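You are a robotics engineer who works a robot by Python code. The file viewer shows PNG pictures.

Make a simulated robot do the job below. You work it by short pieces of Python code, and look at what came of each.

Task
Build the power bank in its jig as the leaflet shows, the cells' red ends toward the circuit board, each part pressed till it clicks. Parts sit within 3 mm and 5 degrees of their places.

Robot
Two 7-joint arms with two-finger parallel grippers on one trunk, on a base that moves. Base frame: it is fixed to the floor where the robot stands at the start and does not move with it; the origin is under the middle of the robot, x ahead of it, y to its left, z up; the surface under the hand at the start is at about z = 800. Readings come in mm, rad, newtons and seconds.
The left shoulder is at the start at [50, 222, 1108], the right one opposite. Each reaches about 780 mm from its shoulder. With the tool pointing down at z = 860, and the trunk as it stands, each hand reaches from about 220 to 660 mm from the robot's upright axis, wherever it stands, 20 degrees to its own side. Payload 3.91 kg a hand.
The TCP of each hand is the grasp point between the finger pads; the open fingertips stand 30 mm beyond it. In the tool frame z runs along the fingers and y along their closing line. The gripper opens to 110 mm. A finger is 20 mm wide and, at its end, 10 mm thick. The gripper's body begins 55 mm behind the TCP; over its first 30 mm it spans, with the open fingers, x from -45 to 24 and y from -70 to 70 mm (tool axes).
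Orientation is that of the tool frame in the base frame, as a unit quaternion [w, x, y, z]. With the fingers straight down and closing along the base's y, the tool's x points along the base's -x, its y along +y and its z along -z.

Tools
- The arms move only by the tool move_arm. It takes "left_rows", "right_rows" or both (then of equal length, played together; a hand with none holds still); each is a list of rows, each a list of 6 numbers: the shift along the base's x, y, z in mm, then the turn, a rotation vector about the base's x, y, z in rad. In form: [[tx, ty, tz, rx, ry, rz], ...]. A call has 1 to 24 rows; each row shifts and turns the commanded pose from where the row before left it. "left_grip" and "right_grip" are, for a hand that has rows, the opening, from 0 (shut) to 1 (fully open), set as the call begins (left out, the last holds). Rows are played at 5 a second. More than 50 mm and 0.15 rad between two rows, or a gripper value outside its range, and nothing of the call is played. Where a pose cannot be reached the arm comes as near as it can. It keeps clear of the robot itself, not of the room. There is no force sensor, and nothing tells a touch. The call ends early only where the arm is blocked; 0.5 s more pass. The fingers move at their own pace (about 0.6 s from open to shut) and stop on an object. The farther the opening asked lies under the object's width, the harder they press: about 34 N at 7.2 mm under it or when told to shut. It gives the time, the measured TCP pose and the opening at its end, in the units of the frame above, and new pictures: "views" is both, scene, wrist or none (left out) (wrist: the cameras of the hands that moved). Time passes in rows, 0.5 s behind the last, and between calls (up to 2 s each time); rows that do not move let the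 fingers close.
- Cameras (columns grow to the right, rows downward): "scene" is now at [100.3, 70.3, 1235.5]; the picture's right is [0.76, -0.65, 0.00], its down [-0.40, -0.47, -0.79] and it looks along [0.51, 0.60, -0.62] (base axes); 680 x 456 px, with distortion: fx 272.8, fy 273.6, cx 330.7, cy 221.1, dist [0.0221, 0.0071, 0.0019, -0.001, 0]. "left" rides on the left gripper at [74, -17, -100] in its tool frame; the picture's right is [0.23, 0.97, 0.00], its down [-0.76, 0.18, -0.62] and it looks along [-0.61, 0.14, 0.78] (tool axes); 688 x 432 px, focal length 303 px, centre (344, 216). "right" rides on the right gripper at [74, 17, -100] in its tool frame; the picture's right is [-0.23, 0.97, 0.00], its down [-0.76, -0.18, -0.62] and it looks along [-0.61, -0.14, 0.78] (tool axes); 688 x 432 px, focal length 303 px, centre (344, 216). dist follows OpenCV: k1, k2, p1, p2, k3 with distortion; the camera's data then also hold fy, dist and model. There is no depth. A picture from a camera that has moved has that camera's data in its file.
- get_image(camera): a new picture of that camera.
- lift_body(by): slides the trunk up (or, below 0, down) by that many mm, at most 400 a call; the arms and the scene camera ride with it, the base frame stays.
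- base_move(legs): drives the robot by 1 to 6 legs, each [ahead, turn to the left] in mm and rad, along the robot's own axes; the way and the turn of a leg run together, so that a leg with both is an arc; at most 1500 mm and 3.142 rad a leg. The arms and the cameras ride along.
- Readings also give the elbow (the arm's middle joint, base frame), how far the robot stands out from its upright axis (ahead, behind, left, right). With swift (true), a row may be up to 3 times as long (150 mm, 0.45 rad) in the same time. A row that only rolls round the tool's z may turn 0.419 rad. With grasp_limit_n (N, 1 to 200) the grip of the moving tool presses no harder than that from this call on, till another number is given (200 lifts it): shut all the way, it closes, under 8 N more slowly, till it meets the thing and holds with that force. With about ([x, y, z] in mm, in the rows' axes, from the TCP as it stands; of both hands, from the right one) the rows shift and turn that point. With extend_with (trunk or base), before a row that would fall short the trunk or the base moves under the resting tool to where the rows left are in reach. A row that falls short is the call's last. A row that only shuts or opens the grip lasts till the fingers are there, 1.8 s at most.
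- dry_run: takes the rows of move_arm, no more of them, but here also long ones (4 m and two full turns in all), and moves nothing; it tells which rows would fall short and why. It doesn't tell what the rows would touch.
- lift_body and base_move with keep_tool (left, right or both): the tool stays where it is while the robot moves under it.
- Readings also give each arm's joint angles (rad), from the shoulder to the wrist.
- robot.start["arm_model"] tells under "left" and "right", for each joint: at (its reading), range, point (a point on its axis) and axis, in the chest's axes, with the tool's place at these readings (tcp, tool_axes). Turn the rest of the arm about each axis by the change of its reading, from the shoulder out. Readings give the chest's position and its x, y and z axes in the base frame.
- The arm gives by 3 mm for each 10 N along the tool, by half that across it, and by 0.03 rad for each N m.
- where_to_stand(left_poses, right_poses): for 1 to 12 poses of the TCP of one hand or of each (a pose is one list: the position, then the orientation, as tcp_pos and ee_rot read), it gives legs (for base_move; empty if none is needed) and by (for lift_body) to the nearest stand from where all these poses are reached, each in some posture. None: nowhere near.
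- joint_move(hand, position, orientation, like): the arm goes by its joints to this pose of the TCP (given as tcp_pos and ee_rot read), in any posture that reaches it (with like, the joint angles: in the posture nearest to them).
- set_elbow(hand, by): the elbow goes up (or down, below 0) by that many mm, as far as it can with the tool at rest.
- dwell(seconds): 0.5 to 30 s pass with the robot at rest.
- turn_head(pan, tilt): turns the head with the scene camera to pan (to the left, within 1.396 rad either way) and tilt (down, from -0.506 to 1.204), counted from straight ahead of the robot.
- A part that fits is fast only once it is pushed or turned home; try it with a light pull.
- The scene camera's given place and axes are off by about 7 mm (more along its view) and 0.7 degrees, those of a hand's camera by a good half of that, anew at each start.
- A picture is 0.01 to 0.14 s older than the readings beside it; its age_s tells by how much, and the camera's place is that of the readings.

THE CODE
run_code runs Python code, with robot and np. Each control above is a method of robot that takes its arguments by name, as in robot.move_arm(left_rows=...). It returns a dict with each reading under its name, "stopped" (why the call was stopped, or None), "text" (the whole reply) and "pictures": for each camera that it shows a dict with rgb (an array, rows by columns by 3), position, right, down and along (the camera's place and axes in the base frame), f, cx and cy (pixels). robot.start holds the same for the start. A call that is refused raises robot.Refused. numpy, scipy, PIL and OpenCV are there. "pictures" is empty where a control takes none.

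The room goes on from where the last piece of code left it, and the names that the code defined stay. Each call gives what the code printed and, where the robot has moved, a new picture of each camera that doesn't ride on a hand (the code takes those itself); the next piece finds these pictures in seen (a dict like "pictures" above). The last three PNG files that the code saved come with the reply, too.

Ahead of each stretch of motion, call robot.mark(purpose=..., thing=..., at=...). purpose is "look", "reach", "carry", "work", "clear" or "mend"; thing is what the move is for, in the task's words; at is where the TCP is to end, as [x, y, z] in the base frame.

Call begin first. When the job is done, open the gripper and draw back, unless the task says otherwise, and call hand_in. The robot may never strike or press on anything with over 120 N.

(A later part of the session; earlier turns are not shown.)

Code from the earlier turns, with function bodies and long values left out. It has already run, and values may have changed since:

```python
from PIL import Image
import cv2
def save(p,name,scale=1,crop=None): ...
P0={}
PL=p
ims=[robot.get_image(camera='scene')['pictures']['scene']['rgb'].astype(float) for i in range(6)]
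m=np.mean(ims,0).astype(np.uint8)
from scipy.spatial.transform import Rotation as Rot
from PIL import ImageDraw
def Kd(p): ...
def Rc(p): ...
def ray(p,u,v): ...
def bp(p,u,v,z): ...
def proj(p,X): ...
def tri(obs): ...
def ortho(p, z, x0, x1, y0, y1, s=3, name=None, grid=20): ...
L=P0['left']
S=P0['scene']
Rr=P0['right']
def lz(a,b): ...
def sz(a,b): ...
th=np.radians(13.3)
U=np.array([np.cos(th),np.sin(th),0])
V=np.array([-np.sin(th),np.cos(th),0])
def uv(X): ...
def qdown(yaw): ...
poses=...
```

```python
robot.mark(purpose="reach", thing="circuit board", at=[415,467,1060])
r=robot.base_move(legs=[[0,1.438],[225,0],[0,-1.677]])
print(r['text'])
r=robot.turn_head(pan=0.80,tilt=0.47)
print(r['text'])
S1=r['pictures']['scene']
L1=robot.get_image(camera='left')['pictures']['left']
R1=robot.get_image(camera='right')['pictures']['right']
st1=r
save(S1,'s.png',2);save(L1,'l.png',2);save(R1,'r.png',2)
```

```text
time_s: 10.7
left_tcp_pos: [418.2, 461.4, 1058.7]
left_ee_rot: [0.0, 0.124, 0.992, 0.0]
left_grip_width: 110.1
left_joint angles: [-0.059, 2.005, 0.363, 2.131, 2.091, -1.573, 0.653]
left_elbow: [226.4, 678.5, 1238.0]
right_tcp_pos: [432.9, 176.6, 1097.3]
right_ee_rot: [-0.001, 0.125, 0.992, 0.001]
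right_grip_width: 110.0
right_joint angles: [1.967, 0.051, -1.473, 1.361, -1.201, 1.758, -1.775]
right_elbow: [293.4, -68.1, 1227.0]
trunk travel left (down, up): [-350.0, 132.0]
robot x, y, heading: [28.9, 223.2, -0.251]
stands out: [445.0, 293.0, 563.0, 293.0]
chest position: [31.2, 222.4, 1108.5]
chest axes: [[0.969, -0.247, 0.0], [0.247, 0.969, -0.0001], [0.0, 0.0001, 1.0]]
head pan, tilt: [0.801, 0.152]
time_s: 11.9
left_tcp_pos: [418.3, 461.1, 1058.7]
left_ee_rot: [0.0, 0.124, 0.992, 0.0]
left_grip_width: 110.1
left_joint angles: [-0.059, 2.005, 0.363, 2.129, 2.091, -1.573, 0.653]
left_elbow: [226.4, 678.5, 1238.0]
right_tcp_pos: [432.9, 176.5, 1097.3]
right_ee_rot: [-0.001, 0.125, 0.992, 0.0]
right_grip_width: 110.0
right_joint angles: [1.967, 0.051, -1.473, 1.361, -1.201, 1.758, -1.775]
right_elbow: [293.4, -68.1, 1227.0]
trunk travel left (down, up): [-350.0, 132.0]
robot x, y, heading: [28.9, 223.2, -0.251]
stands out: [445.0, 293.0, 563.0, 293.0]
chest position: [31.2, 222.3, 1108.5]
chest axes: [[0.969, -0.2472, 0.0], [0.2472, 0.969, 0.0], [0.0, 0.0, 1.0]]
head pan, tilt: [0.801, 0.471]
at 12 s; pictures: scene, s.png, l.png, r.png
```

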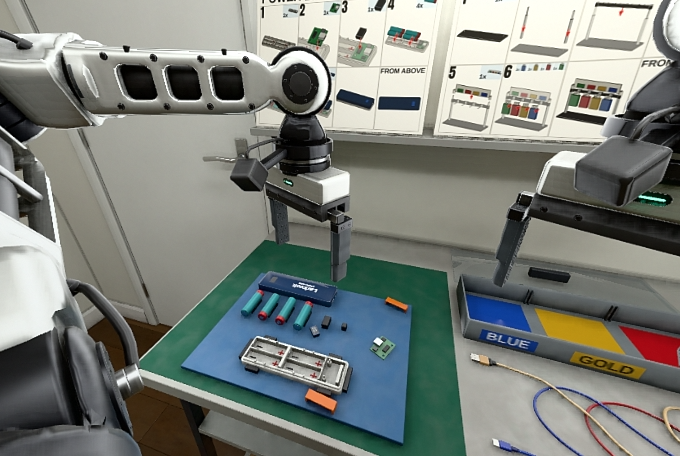

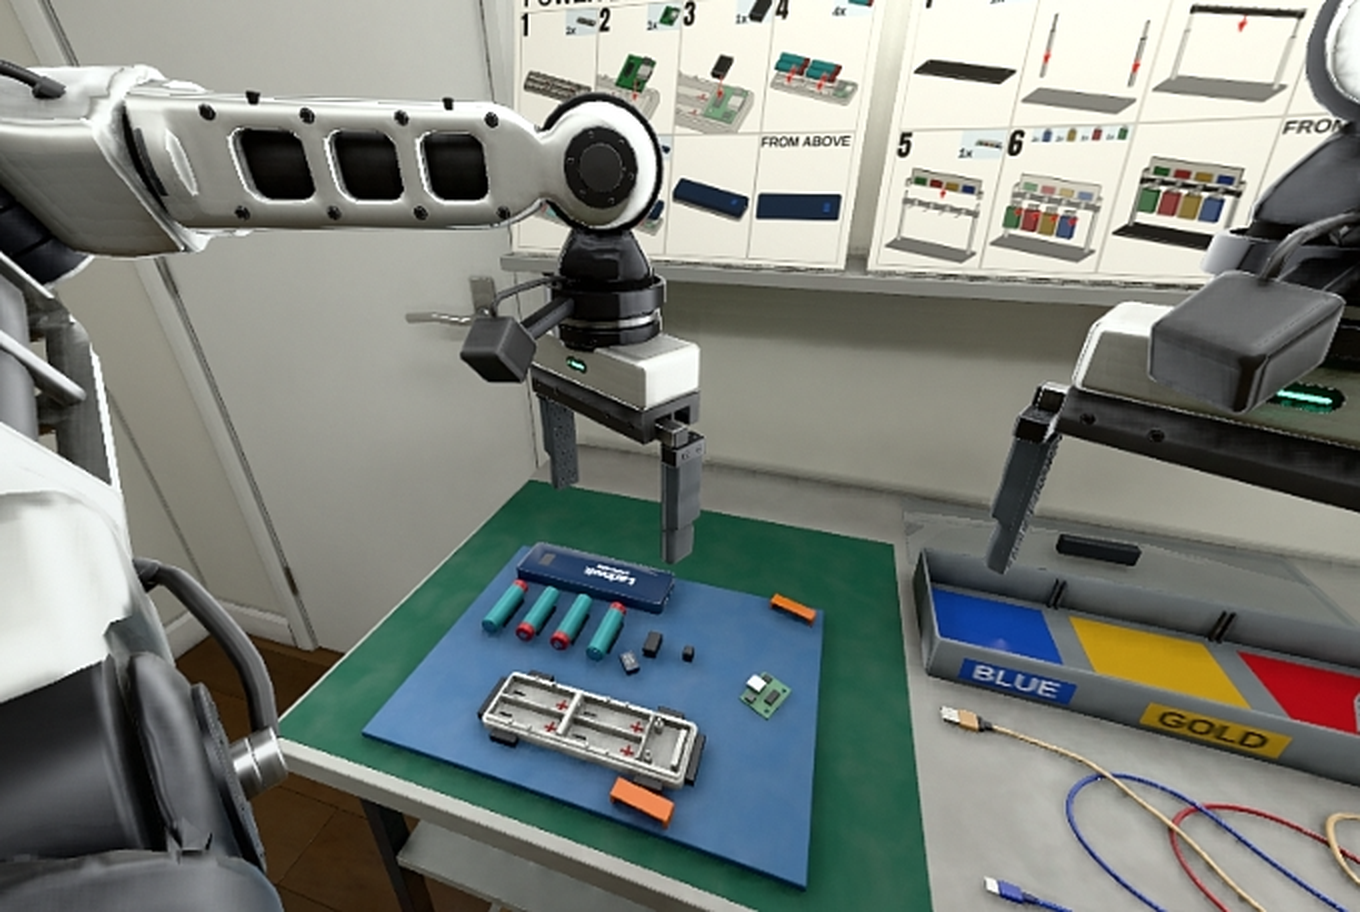

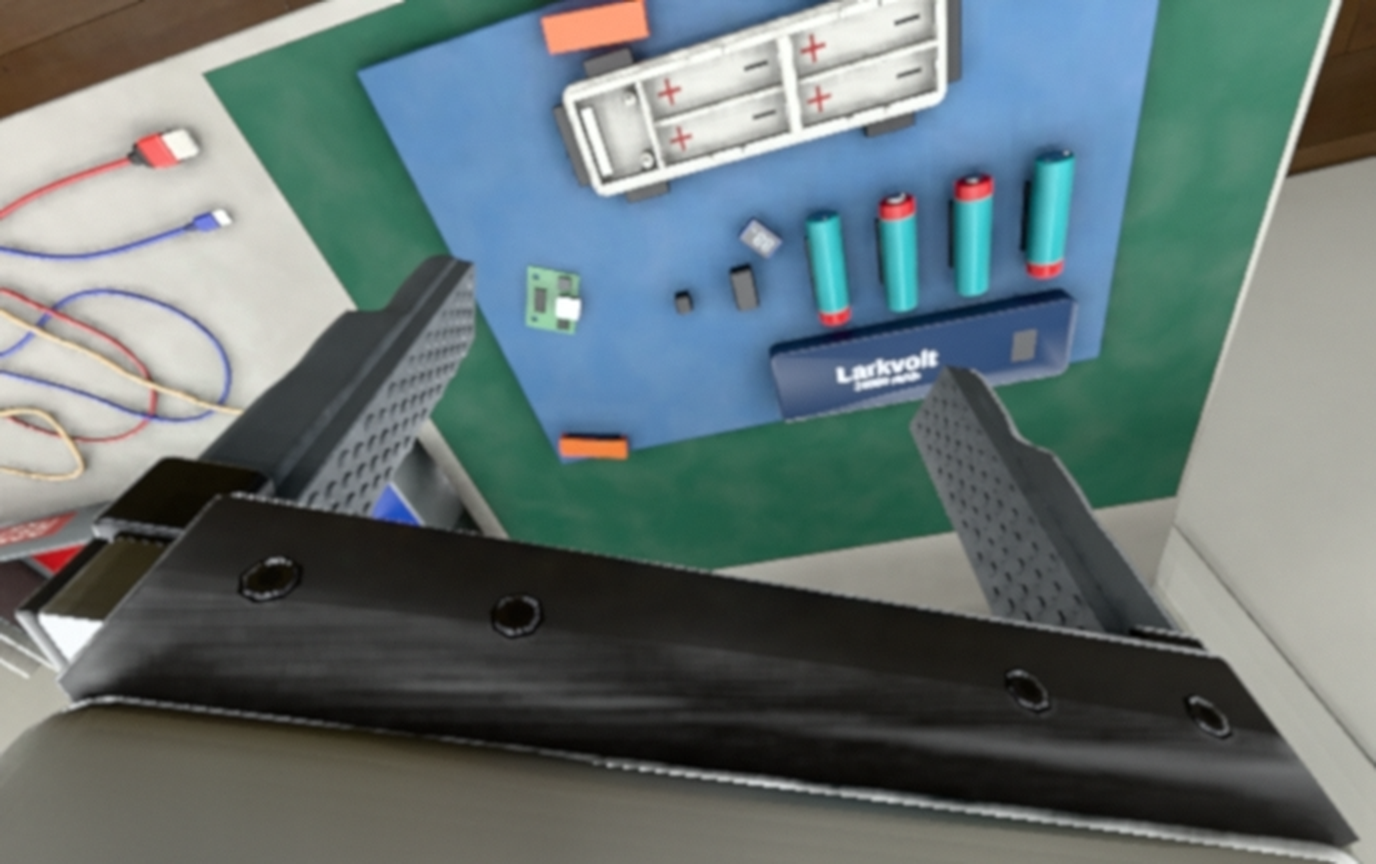

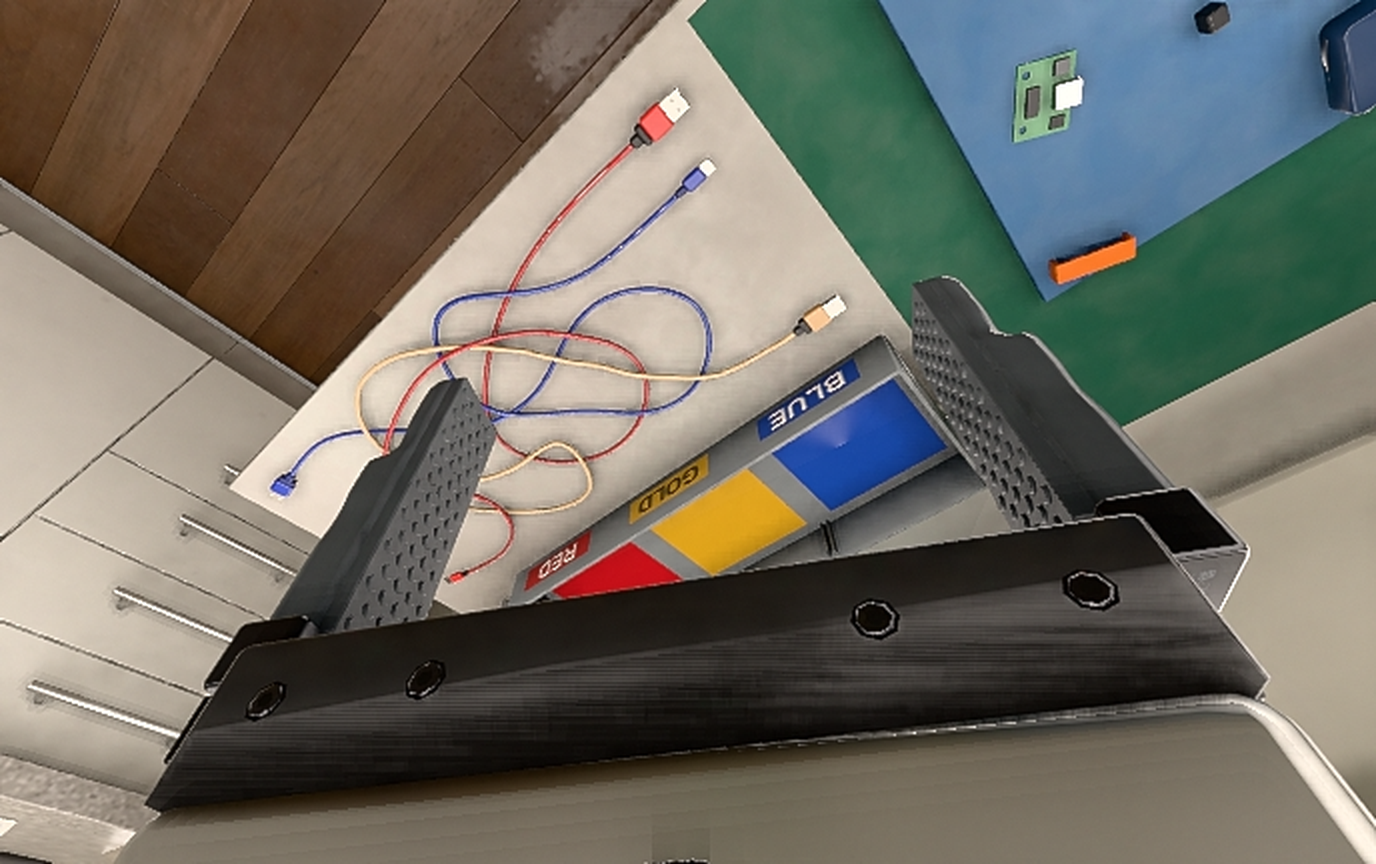

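```python
def avgpic(c,n=4):
    ps=[robot.get_image(camera=c)['pictures'][c] for i in range(n)]
    p=dict(ps[-1]); p['rgb']=np.mean([q['rgb'].astype(float) for q in ps],0).round().astype(np.uint8)
    return p
S1=avgpic('scene');L1=avgpic('left');R1=avgpic('right')
save(S1,'a.png',10,(290,0,440,75))
save(L1,'b.png',7,(250,0,450,175))
save(R1,'c.png',8,(495,0,688,150))
```

```text
at 12 s; pictures: a.png, b.png, c.png
```

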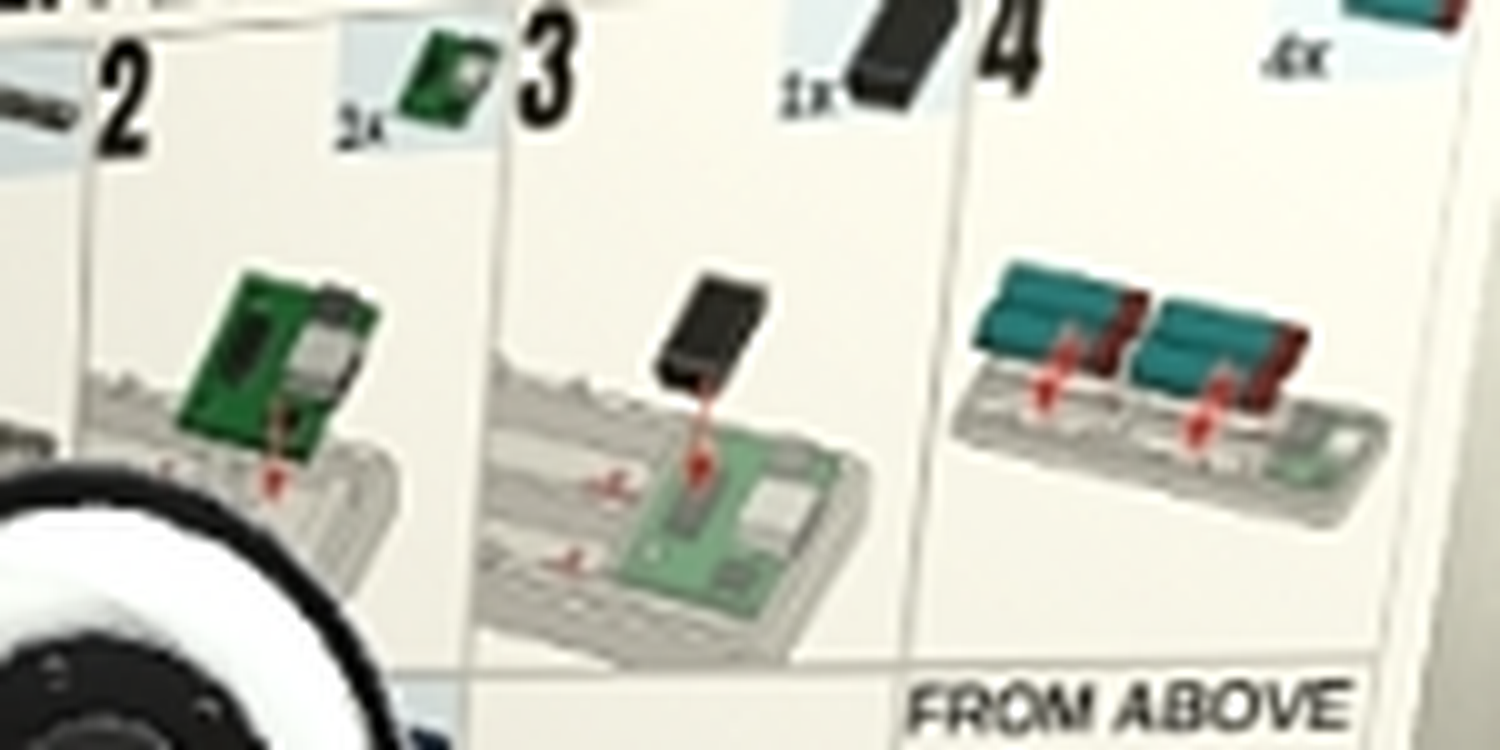

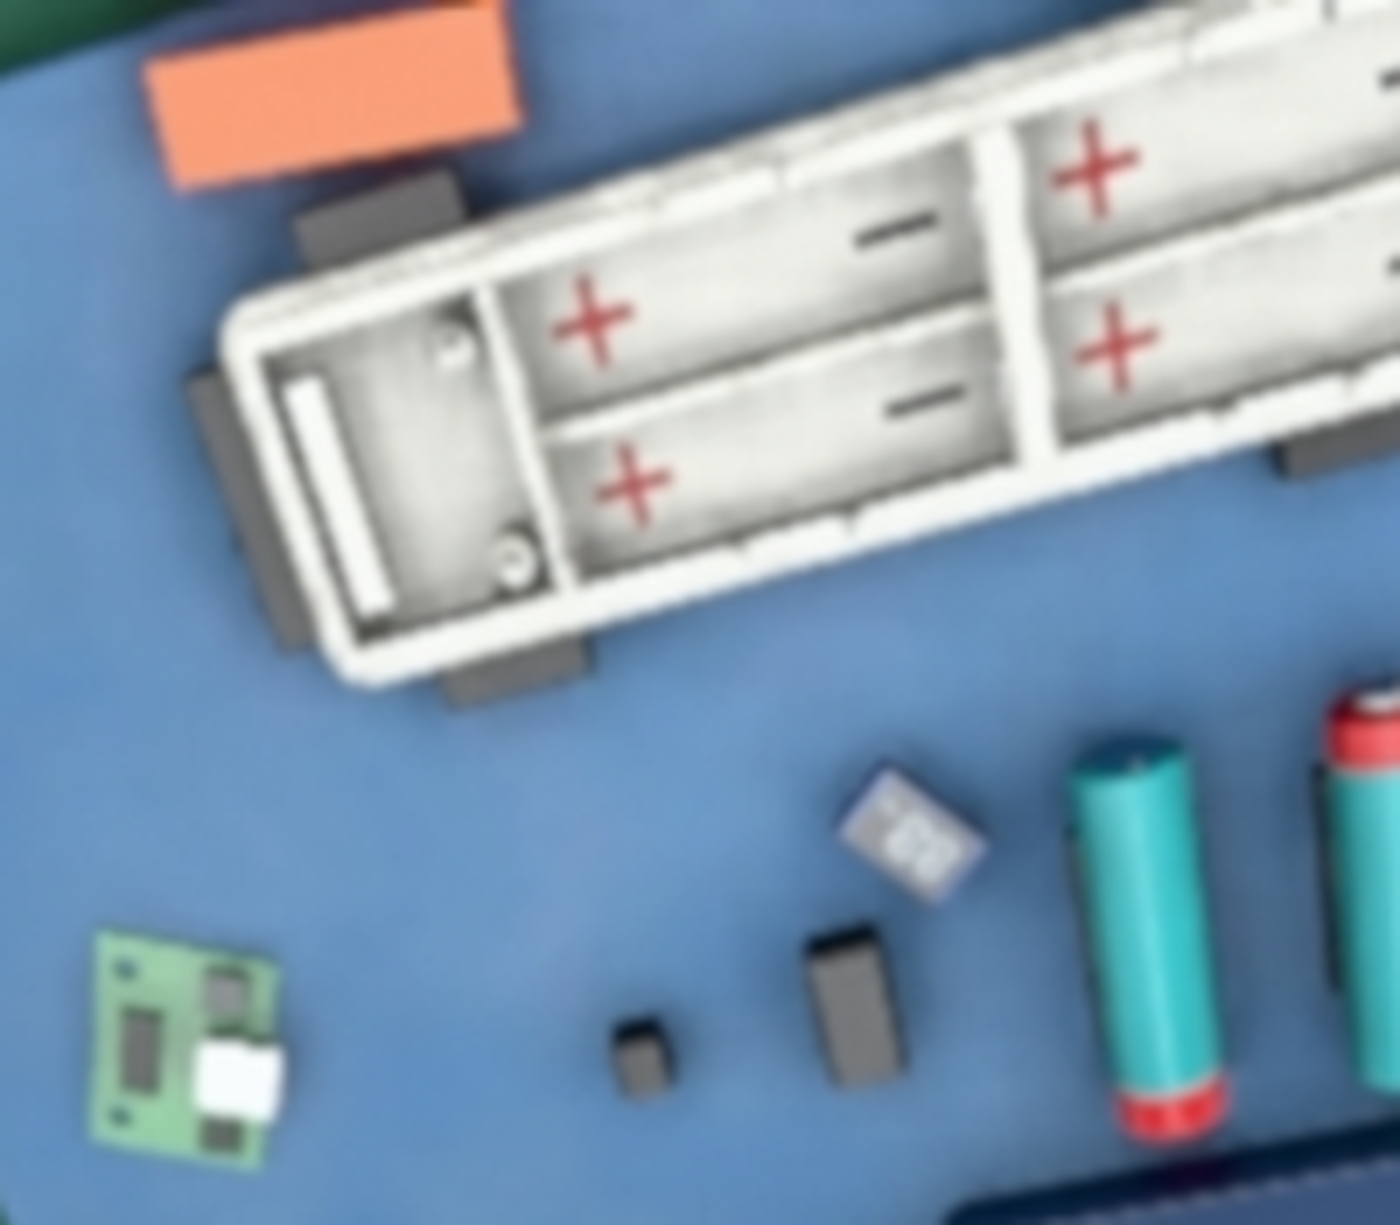

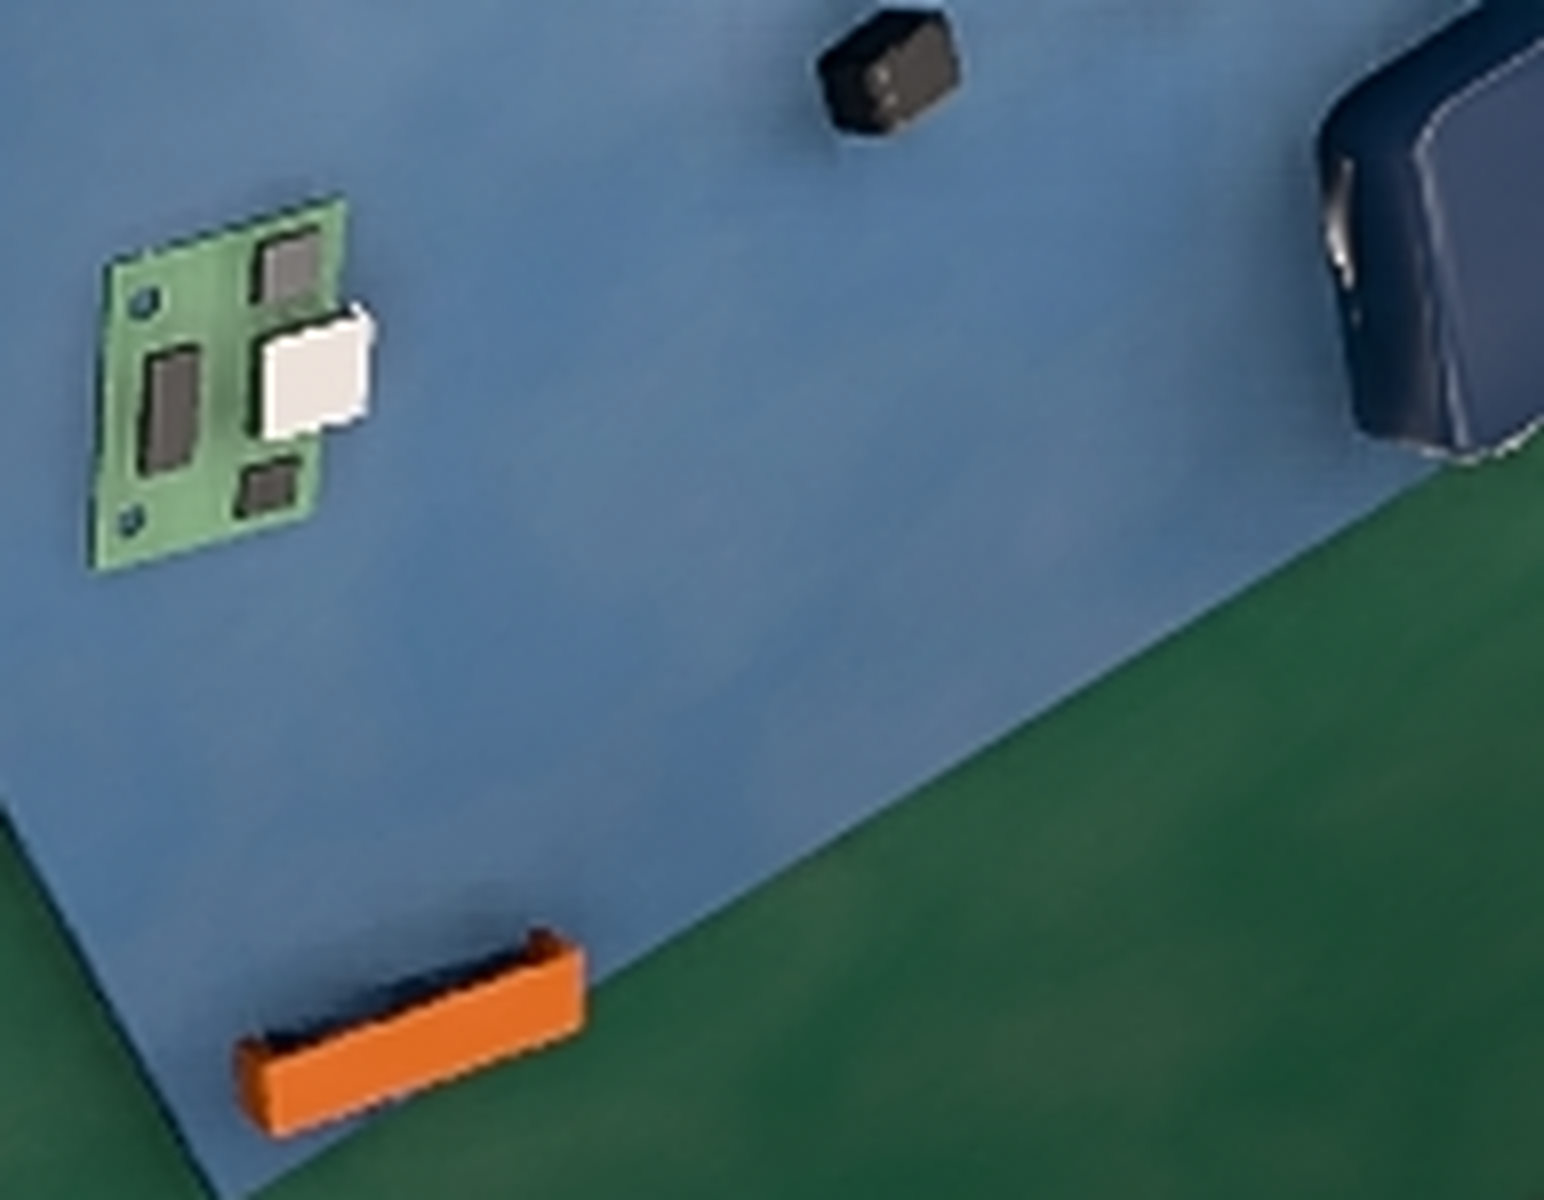

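```python
def q2R(q): return Rot.from_quat([q[1],q[2],q[3],q[0]])
RD=Rot.from_quat([0,1,0,0])
def Ryaw(deg): return Rot.from_euler('z',np.radians(deg))*RD
def yaw_of(R):
    x=-R.as_matrix()[:,0]; return np.degrees(np.arctan2(x[1],x[0]))
cmd={'p':np.array(st1['left_tcp_pos'],float),'yaw':np.degrees(-0.251)}
LOG=[]; last={'r':st1}
def mkrows(way,vmax=40.,wmax=0.14,ease=True):
    # way: list of (pos,yaw); smooth path through them from the commanded pose
    pts=np.array([np.r_[cmd['p'],cmd['yaw']]]+[np.r_[p,y] for p,y in way],float)
    d=np.diff(pts,axis=0)
    seg=np.maximum(np.linalg.norm(d[:,:3],axis=1)/vmax,np.abs(np.radians(d[:,3]))/wmax)
    seg=np.maximum(seg,1e-6); s=np.r_[0,np.cumsum(seg)]; T=s[-1]
    if len(pts)>2:
        from scipy.interpolate import PchipInterpolator
        f=PchipInterpolator(s,pts)
    else: f=lambda t: pts[0]+np.outer(t/T,d[0])
    n=max(1,int(np.ceil(T)))
    while True:
        w=np.ones(n)
        if ease and n>=4: w[0]=.55; w[-1]=.5
        t=np.r_[0,np.cumsum(w)]/w.sum()*T
        P=f(t); D=np.diff(P,axis=0)
        if np.linalg.norm(D[:,:3],axis=1).max()<=min(49,vmax*1.25) and np.abs(np.radians(D[:,3])).max()<=0.149: break
        n+=1
    return [[*map(float,x[:3]),0.,0.,float(np.radians(x[3]))] for x in D],pts[-1]
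def status(r):
    p=np.array(r['left_tcp_pos']);R=q2R(r['left_ee_rot'])
    e=(R*Ryaw(cmd['yaw']).inv()).as_rotvec()
    print('t',r['time_s'],'cmd',cmd['p'].round(1),round(cmd['yaw'],1),'| tcp',p,'err',(p-cmd['p']).round(1),'roterr deg',np.degrees(e).round(2),'grip',r['left_grip_width'],'stopped',r['stopped'])
    print('   q',r['left_joint angles'],'elbow',r['left_elbow'],'chest z',r['chest position'][2])
def go(way,grip=None,vmax=40.,wmax=0.14,ease=True,hold=0,**kw):
    rows,end=mkrows(way,vmax,wmax,ease)
    rows+=[[0.]*6]*hold
    k=int(np.ceil(len(rows)/24)); m=int(np.ceil(len(rows)/k))
    for i in range(0,len(rows),m):
        a=dict(left_rows=rows[i:i+m],**kw)
        if grip is not None: a['left_grip']=grip/110.
        r=robot.move_arm(**a)
        if r['stopped']: print('STOPPED',r['text']); break
    cmd['p']=end[:3].copy();cmd['yaw']=float(end[3]); last['r']=r
    status(r); LOG.append((cmd['p'].copy(),cmd['yaw'],r)); return r
PICS={}
def snap(name,show=2):
    p=avgpic('left',3); p['r']=last['r']; p['cmd']=(cmd['p'].copy(),cmd['yaw']); PICS[name]=p
    if show: save(p,name+'.png',show)
    return p
L1['r']=st1;L1['cmd']=(cmd['p'].copy(),cmd['yaw']);PICS['L1']=L1
robot.mark(purpose="reach", thing="circuit board", at=[519,374,830])
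go([([440,442,945],12)])
L2=snap('L2')
S2=avgpic('scene'); save(S2,'leaf2.png',7,(245,0,445,145))
```

```text
t 13.2 cmd [440. 442. 945.] 12.0 | tcp [440.7 442.5 944.8] err [ 0.7  0.5 -0.2] roterr deg [-0.04  0.34 -0.07] grip 110.1 stopped None
   q [-0.41, 2.107, 0.279, 2.171, 1.901, -1.162, 1.173] elbow [273.1, 651.4, 1245.7] chest z 1108.5
at 13 s; pictures: scene, L2.png, leaf2.png
```

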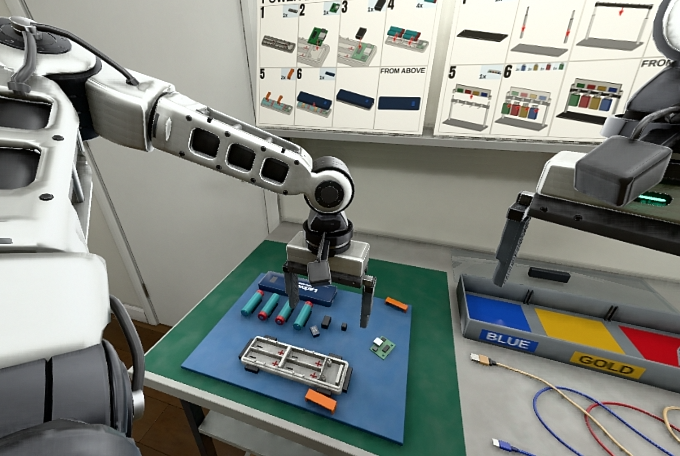

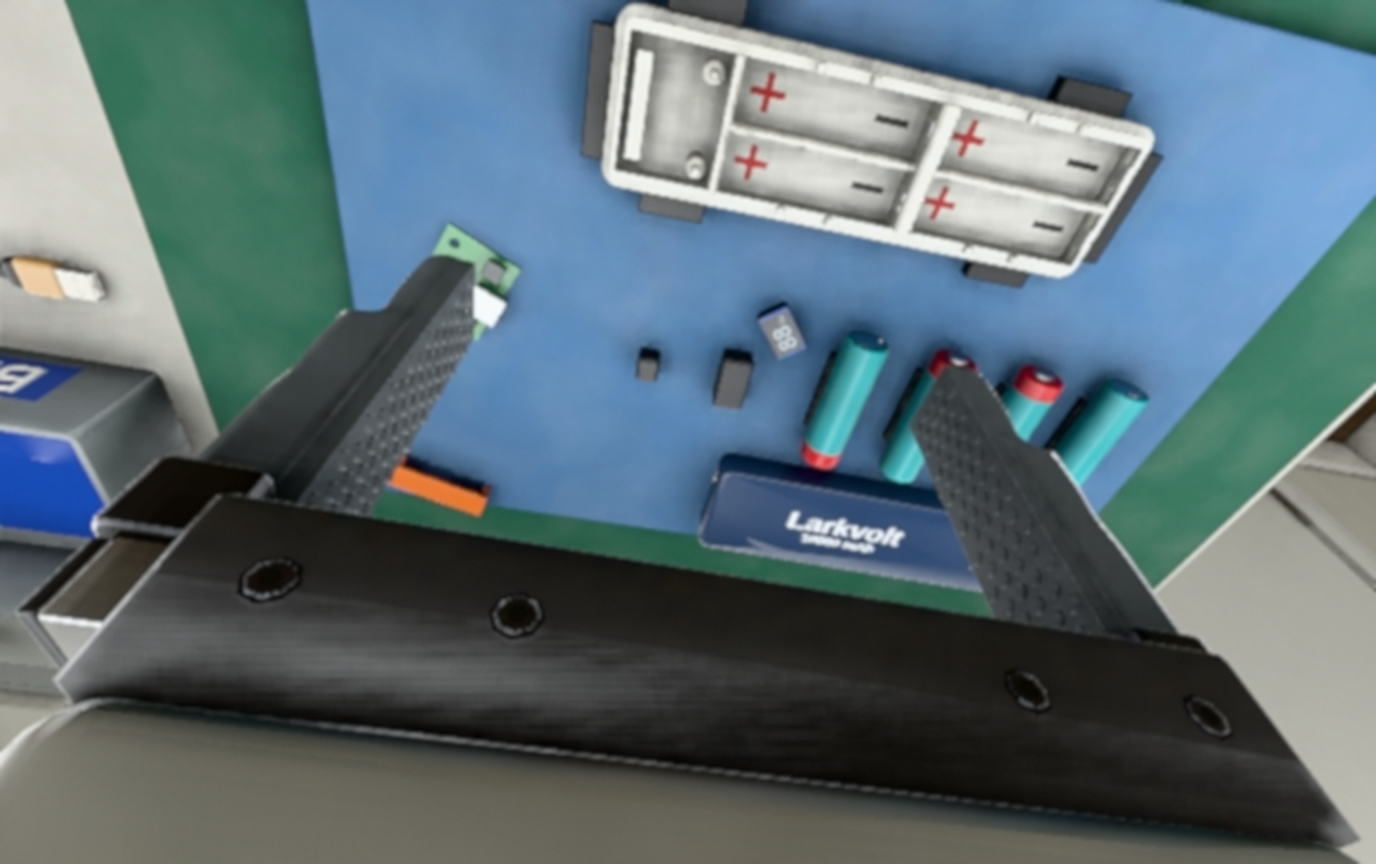

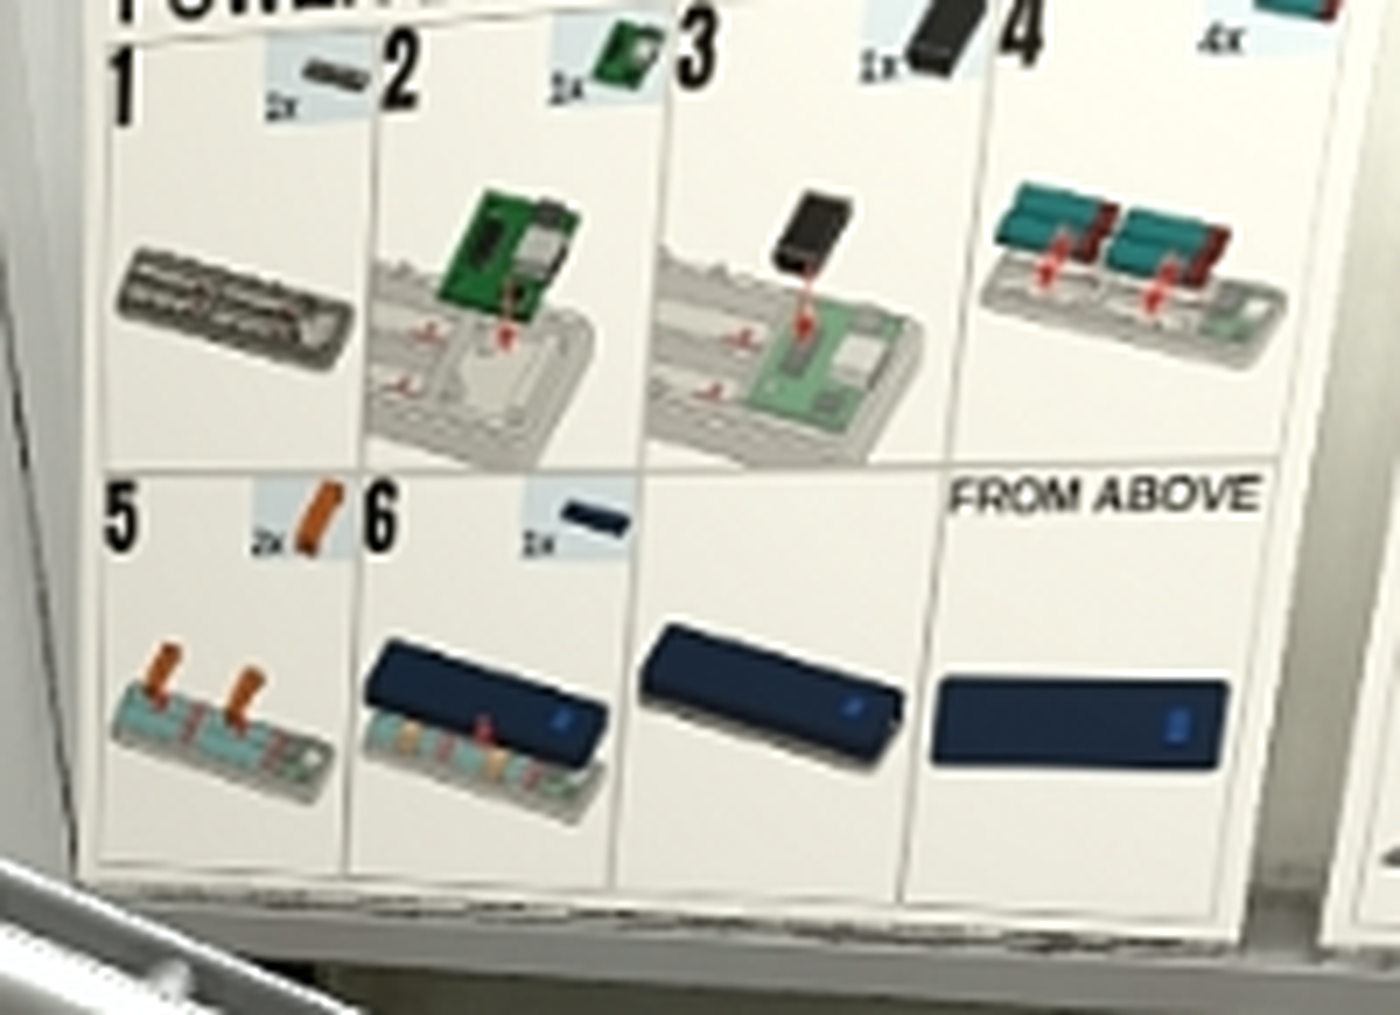

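```python
def zoom(p,box,s,name,sharp=0.0,grid=10,pts=None,lines=None,gamma=1.0):
    a=p['rgb'].astype(np.float32)
    if sharp: a=a+sharp*(a-cv2.GaussianBlur(a,(0,0),1.3))
    a=255*(np.clip(a,0,255)/255)**gamma
    x0,y0,x1,y1=box
    im=Image.fromarray(a.astype(np.uint8)).crop(box).resize((int((x1-x0)*s),int((y1-y0)*s)),Image.BICUBIC)
    d=ImageDraw.Draw(im)
    T=lambda q:((q[0]-x0+.5)*s,(q[1]-y0+.5)*s)
    if grid:
        for x in range(int(np.ceil(x0/grid))*grid,x1,grid):
            d.text((T((x,0))[0]-8,0),str(x),fill=(255,255,0)); d.line([T((x,0))[0],10,T((x,0))[0],16],fill=(255,255,0))
        for y in range(int(np.ceil(y0/grid))*grid,y1,grid):
            d.text((0,T((0,y))[1]-5),str(y),fill=(255,255,0)); d.line([20,T((0,y))[1],26,T((0,y))[1]],fill=(255,255,0))
    if pts is not None:
        for q in pts:
            a_,b_=T(q); d.line([a_-5,b_,a_+5,b_],fill=(255,0,255)); d.line([a_,b_-5,a_,b_+5],fill=(255,0,255))
    if lines is not None:
        for l in lines:
            col=(255,0,255)
            if isinstance(l,tuple): l,col=l
            d.line([T(q) for q in l],fill=col)
    if name: im.save(name)
    return im
zoom(L2,(285,0,465,130),8,'a.png',1.5,gamma=1.6)
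zoom(L2,(420,20,600,150),8,'b.png',1.5,gamma=1.6)
zoom(L2,(305,135,455,240),9,'c.png',1.5)
```

```text
at 13 s; pictures: a.png, b.png, c.png
```

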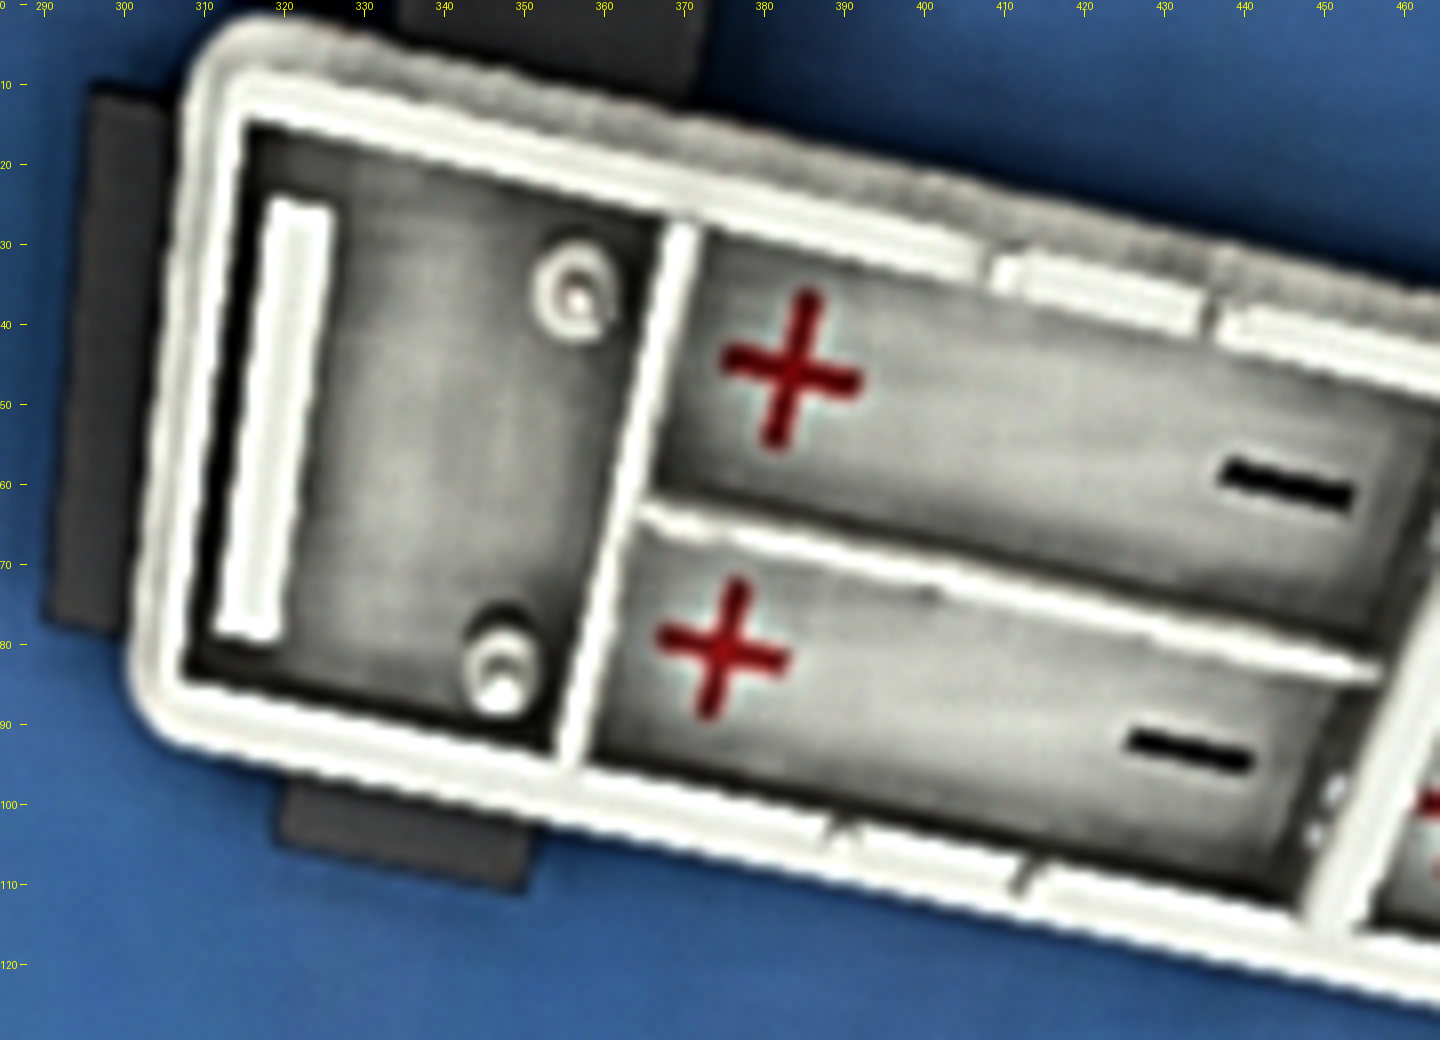

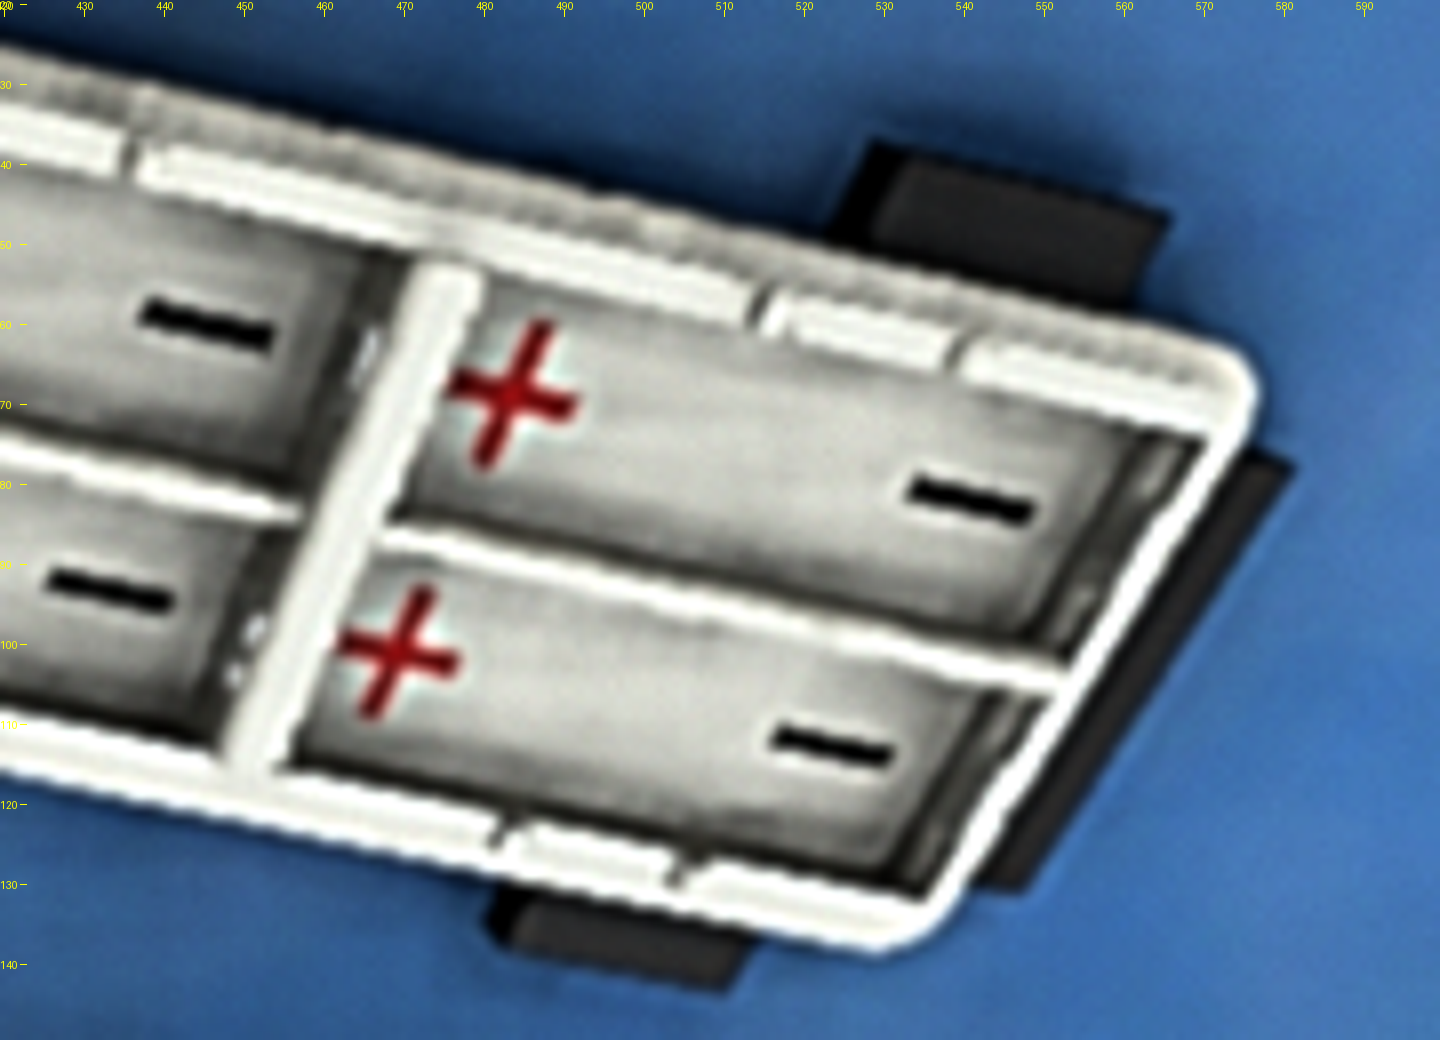

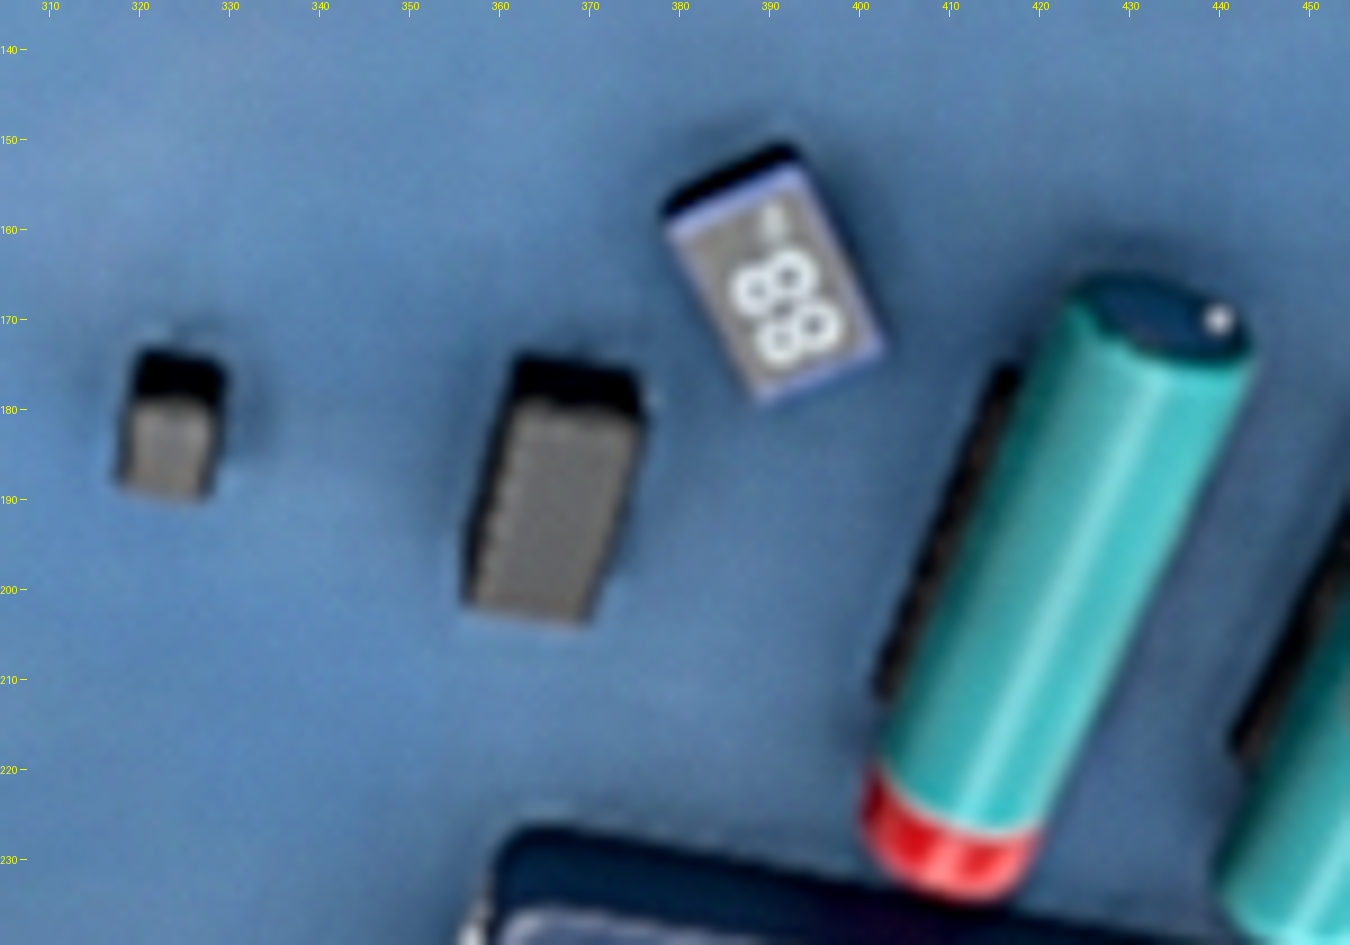

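```python
zoom(S2,(330,15,385,75),18,'a.png',0,grid=5)
zoom(L1,(330,100,400,165),16,'b.png',1.5,grid=5)
for nm,pts in dict(disp=[(378.7,159.5),(392.7,152.8),(402.8,173.2),(389.2,179.8)],block=[(361,179),(376,180.7),(370.5,204),(356.5,202)],cube=[(319,178.7),(329,179.5),(327.5,190.3),(317.5,189)]).items():
    X=np.array([bp(L2,*q,808) for q in pts]); print(nm,uv(X.mean(0)),[round(np.linalg.norm(X[i]-X[(i+1)%4]),1) for i in range(4)], np.degrees(np.arctan2(*(X[2]-X[1])[1::-1])))
print(S2['rgb'][28:40,354:367,:].transpose(2,0,1))
```

```text
disp [577.6 381.2 808. ] [np.float64(13.2), np.float64(22.9), np.float64(13.5), np.float64(23.3)] 54.047469111588505
block [608.  366.2 808. ] [np.float64(13.9), np.float64(26.6), np.float64(13.8), np.float64(26.0)] 17.357366915544702
cube [608.2 325.7 808. ] [np.float64(9.1), np.float64(11.9), np.float64(9.4), np.float64(11.3)] 16.60511076288675
[[[248 248 249 254 255 143  39  40  64  90 116 144 189]
  [247 248 249 255 211  72  33  39  38  36  34  52 146]
  [248 248 252 252 138  40  39  44  44  42  44  55 138]
  [248 249 255 211  68  34  41  42  42  42  57  51 199]
  [248 254 255 122  36  38  42  42  40  49  55 110 255]
  [249 255 210  52  32  40  41  42  44  54  59 233 255]
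  [253 255  89  28  35  39  39  39  46  57 149 255 252]
  [255 196  79  76  61  50  41  40  50  87 239 255 249]
  [255 128  27  50  71  88  88  76  68 167 255 250 249]
  [255 148  24  22  29  34  82  77 112 228 255 249 248]
  [255 227 104  51  30  33 102  91 187 255 250 249 248]
  [255 255 243 226 192 140 134 174 250 254 248 248 249]]

 [[246 246 246 252 254 142  37  38  63  89 114 142 188]
  [246 246 246 255 209  70  31  38  37  35  33  50 146]
  [246 246 251 250 137  38  37  42  43  40  43  54 137]
  [246 247 255 209  67  33  40  40  41  42  56  49 197]
  [246 252 255 121  35  37  41  42  39  48  54 109 255]
  [247 255 208  51  31  39  40  41  42  52  58 232 255]
  [251 255  88  27  34  38  38  38  46  56 148 255 251]
  [255 194  77  75  60  49  39  38  49  85 238 255 247]
  [255 126  25  48  68  83  80  70  64 166 255 248 246]
  [255 146  22  19  24  22  65  63 106 225 254 246 246]
  [254 226 102  48  22  14  74  71 178 252 248 246 246]
  [255 255 241 223 183 117 102 151 241 251 246 245 246]]

 [[232 232 232 238 242 131  28  30  54  79 104 130 175]
  [232 232 232 245 198  62  24  31  29  26  24  40 134]
  [232 232 237 238 127  30  32  36  36  33  35  44 126]
  [232 234 246 198  58  26  34  35  34  35  48  40 186]
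  [232 239 247 112  28  31  36  36  33  42  46  98 248]
  [234 248 198  44  25  34  35  36  36  45  49 221 246]
  [238 248  79  20  28  33  33  32  39  47 138 254 238]
  [242 183  69  68  54  43  34  32  42  76 226 244 234]
  [246 114  17  41  62  77  74  64  56 155 243 235 232]
  [243 135  12  11  16  14  58  56  96 214 241 232 232]
  [241 213  91  39  13   5  66  61 168 239 234 232 231]
  [241 243 228 211 172 106  91 140 228 238 232 231 232]]]
at 13 s; pictures: a.png, b.png
```

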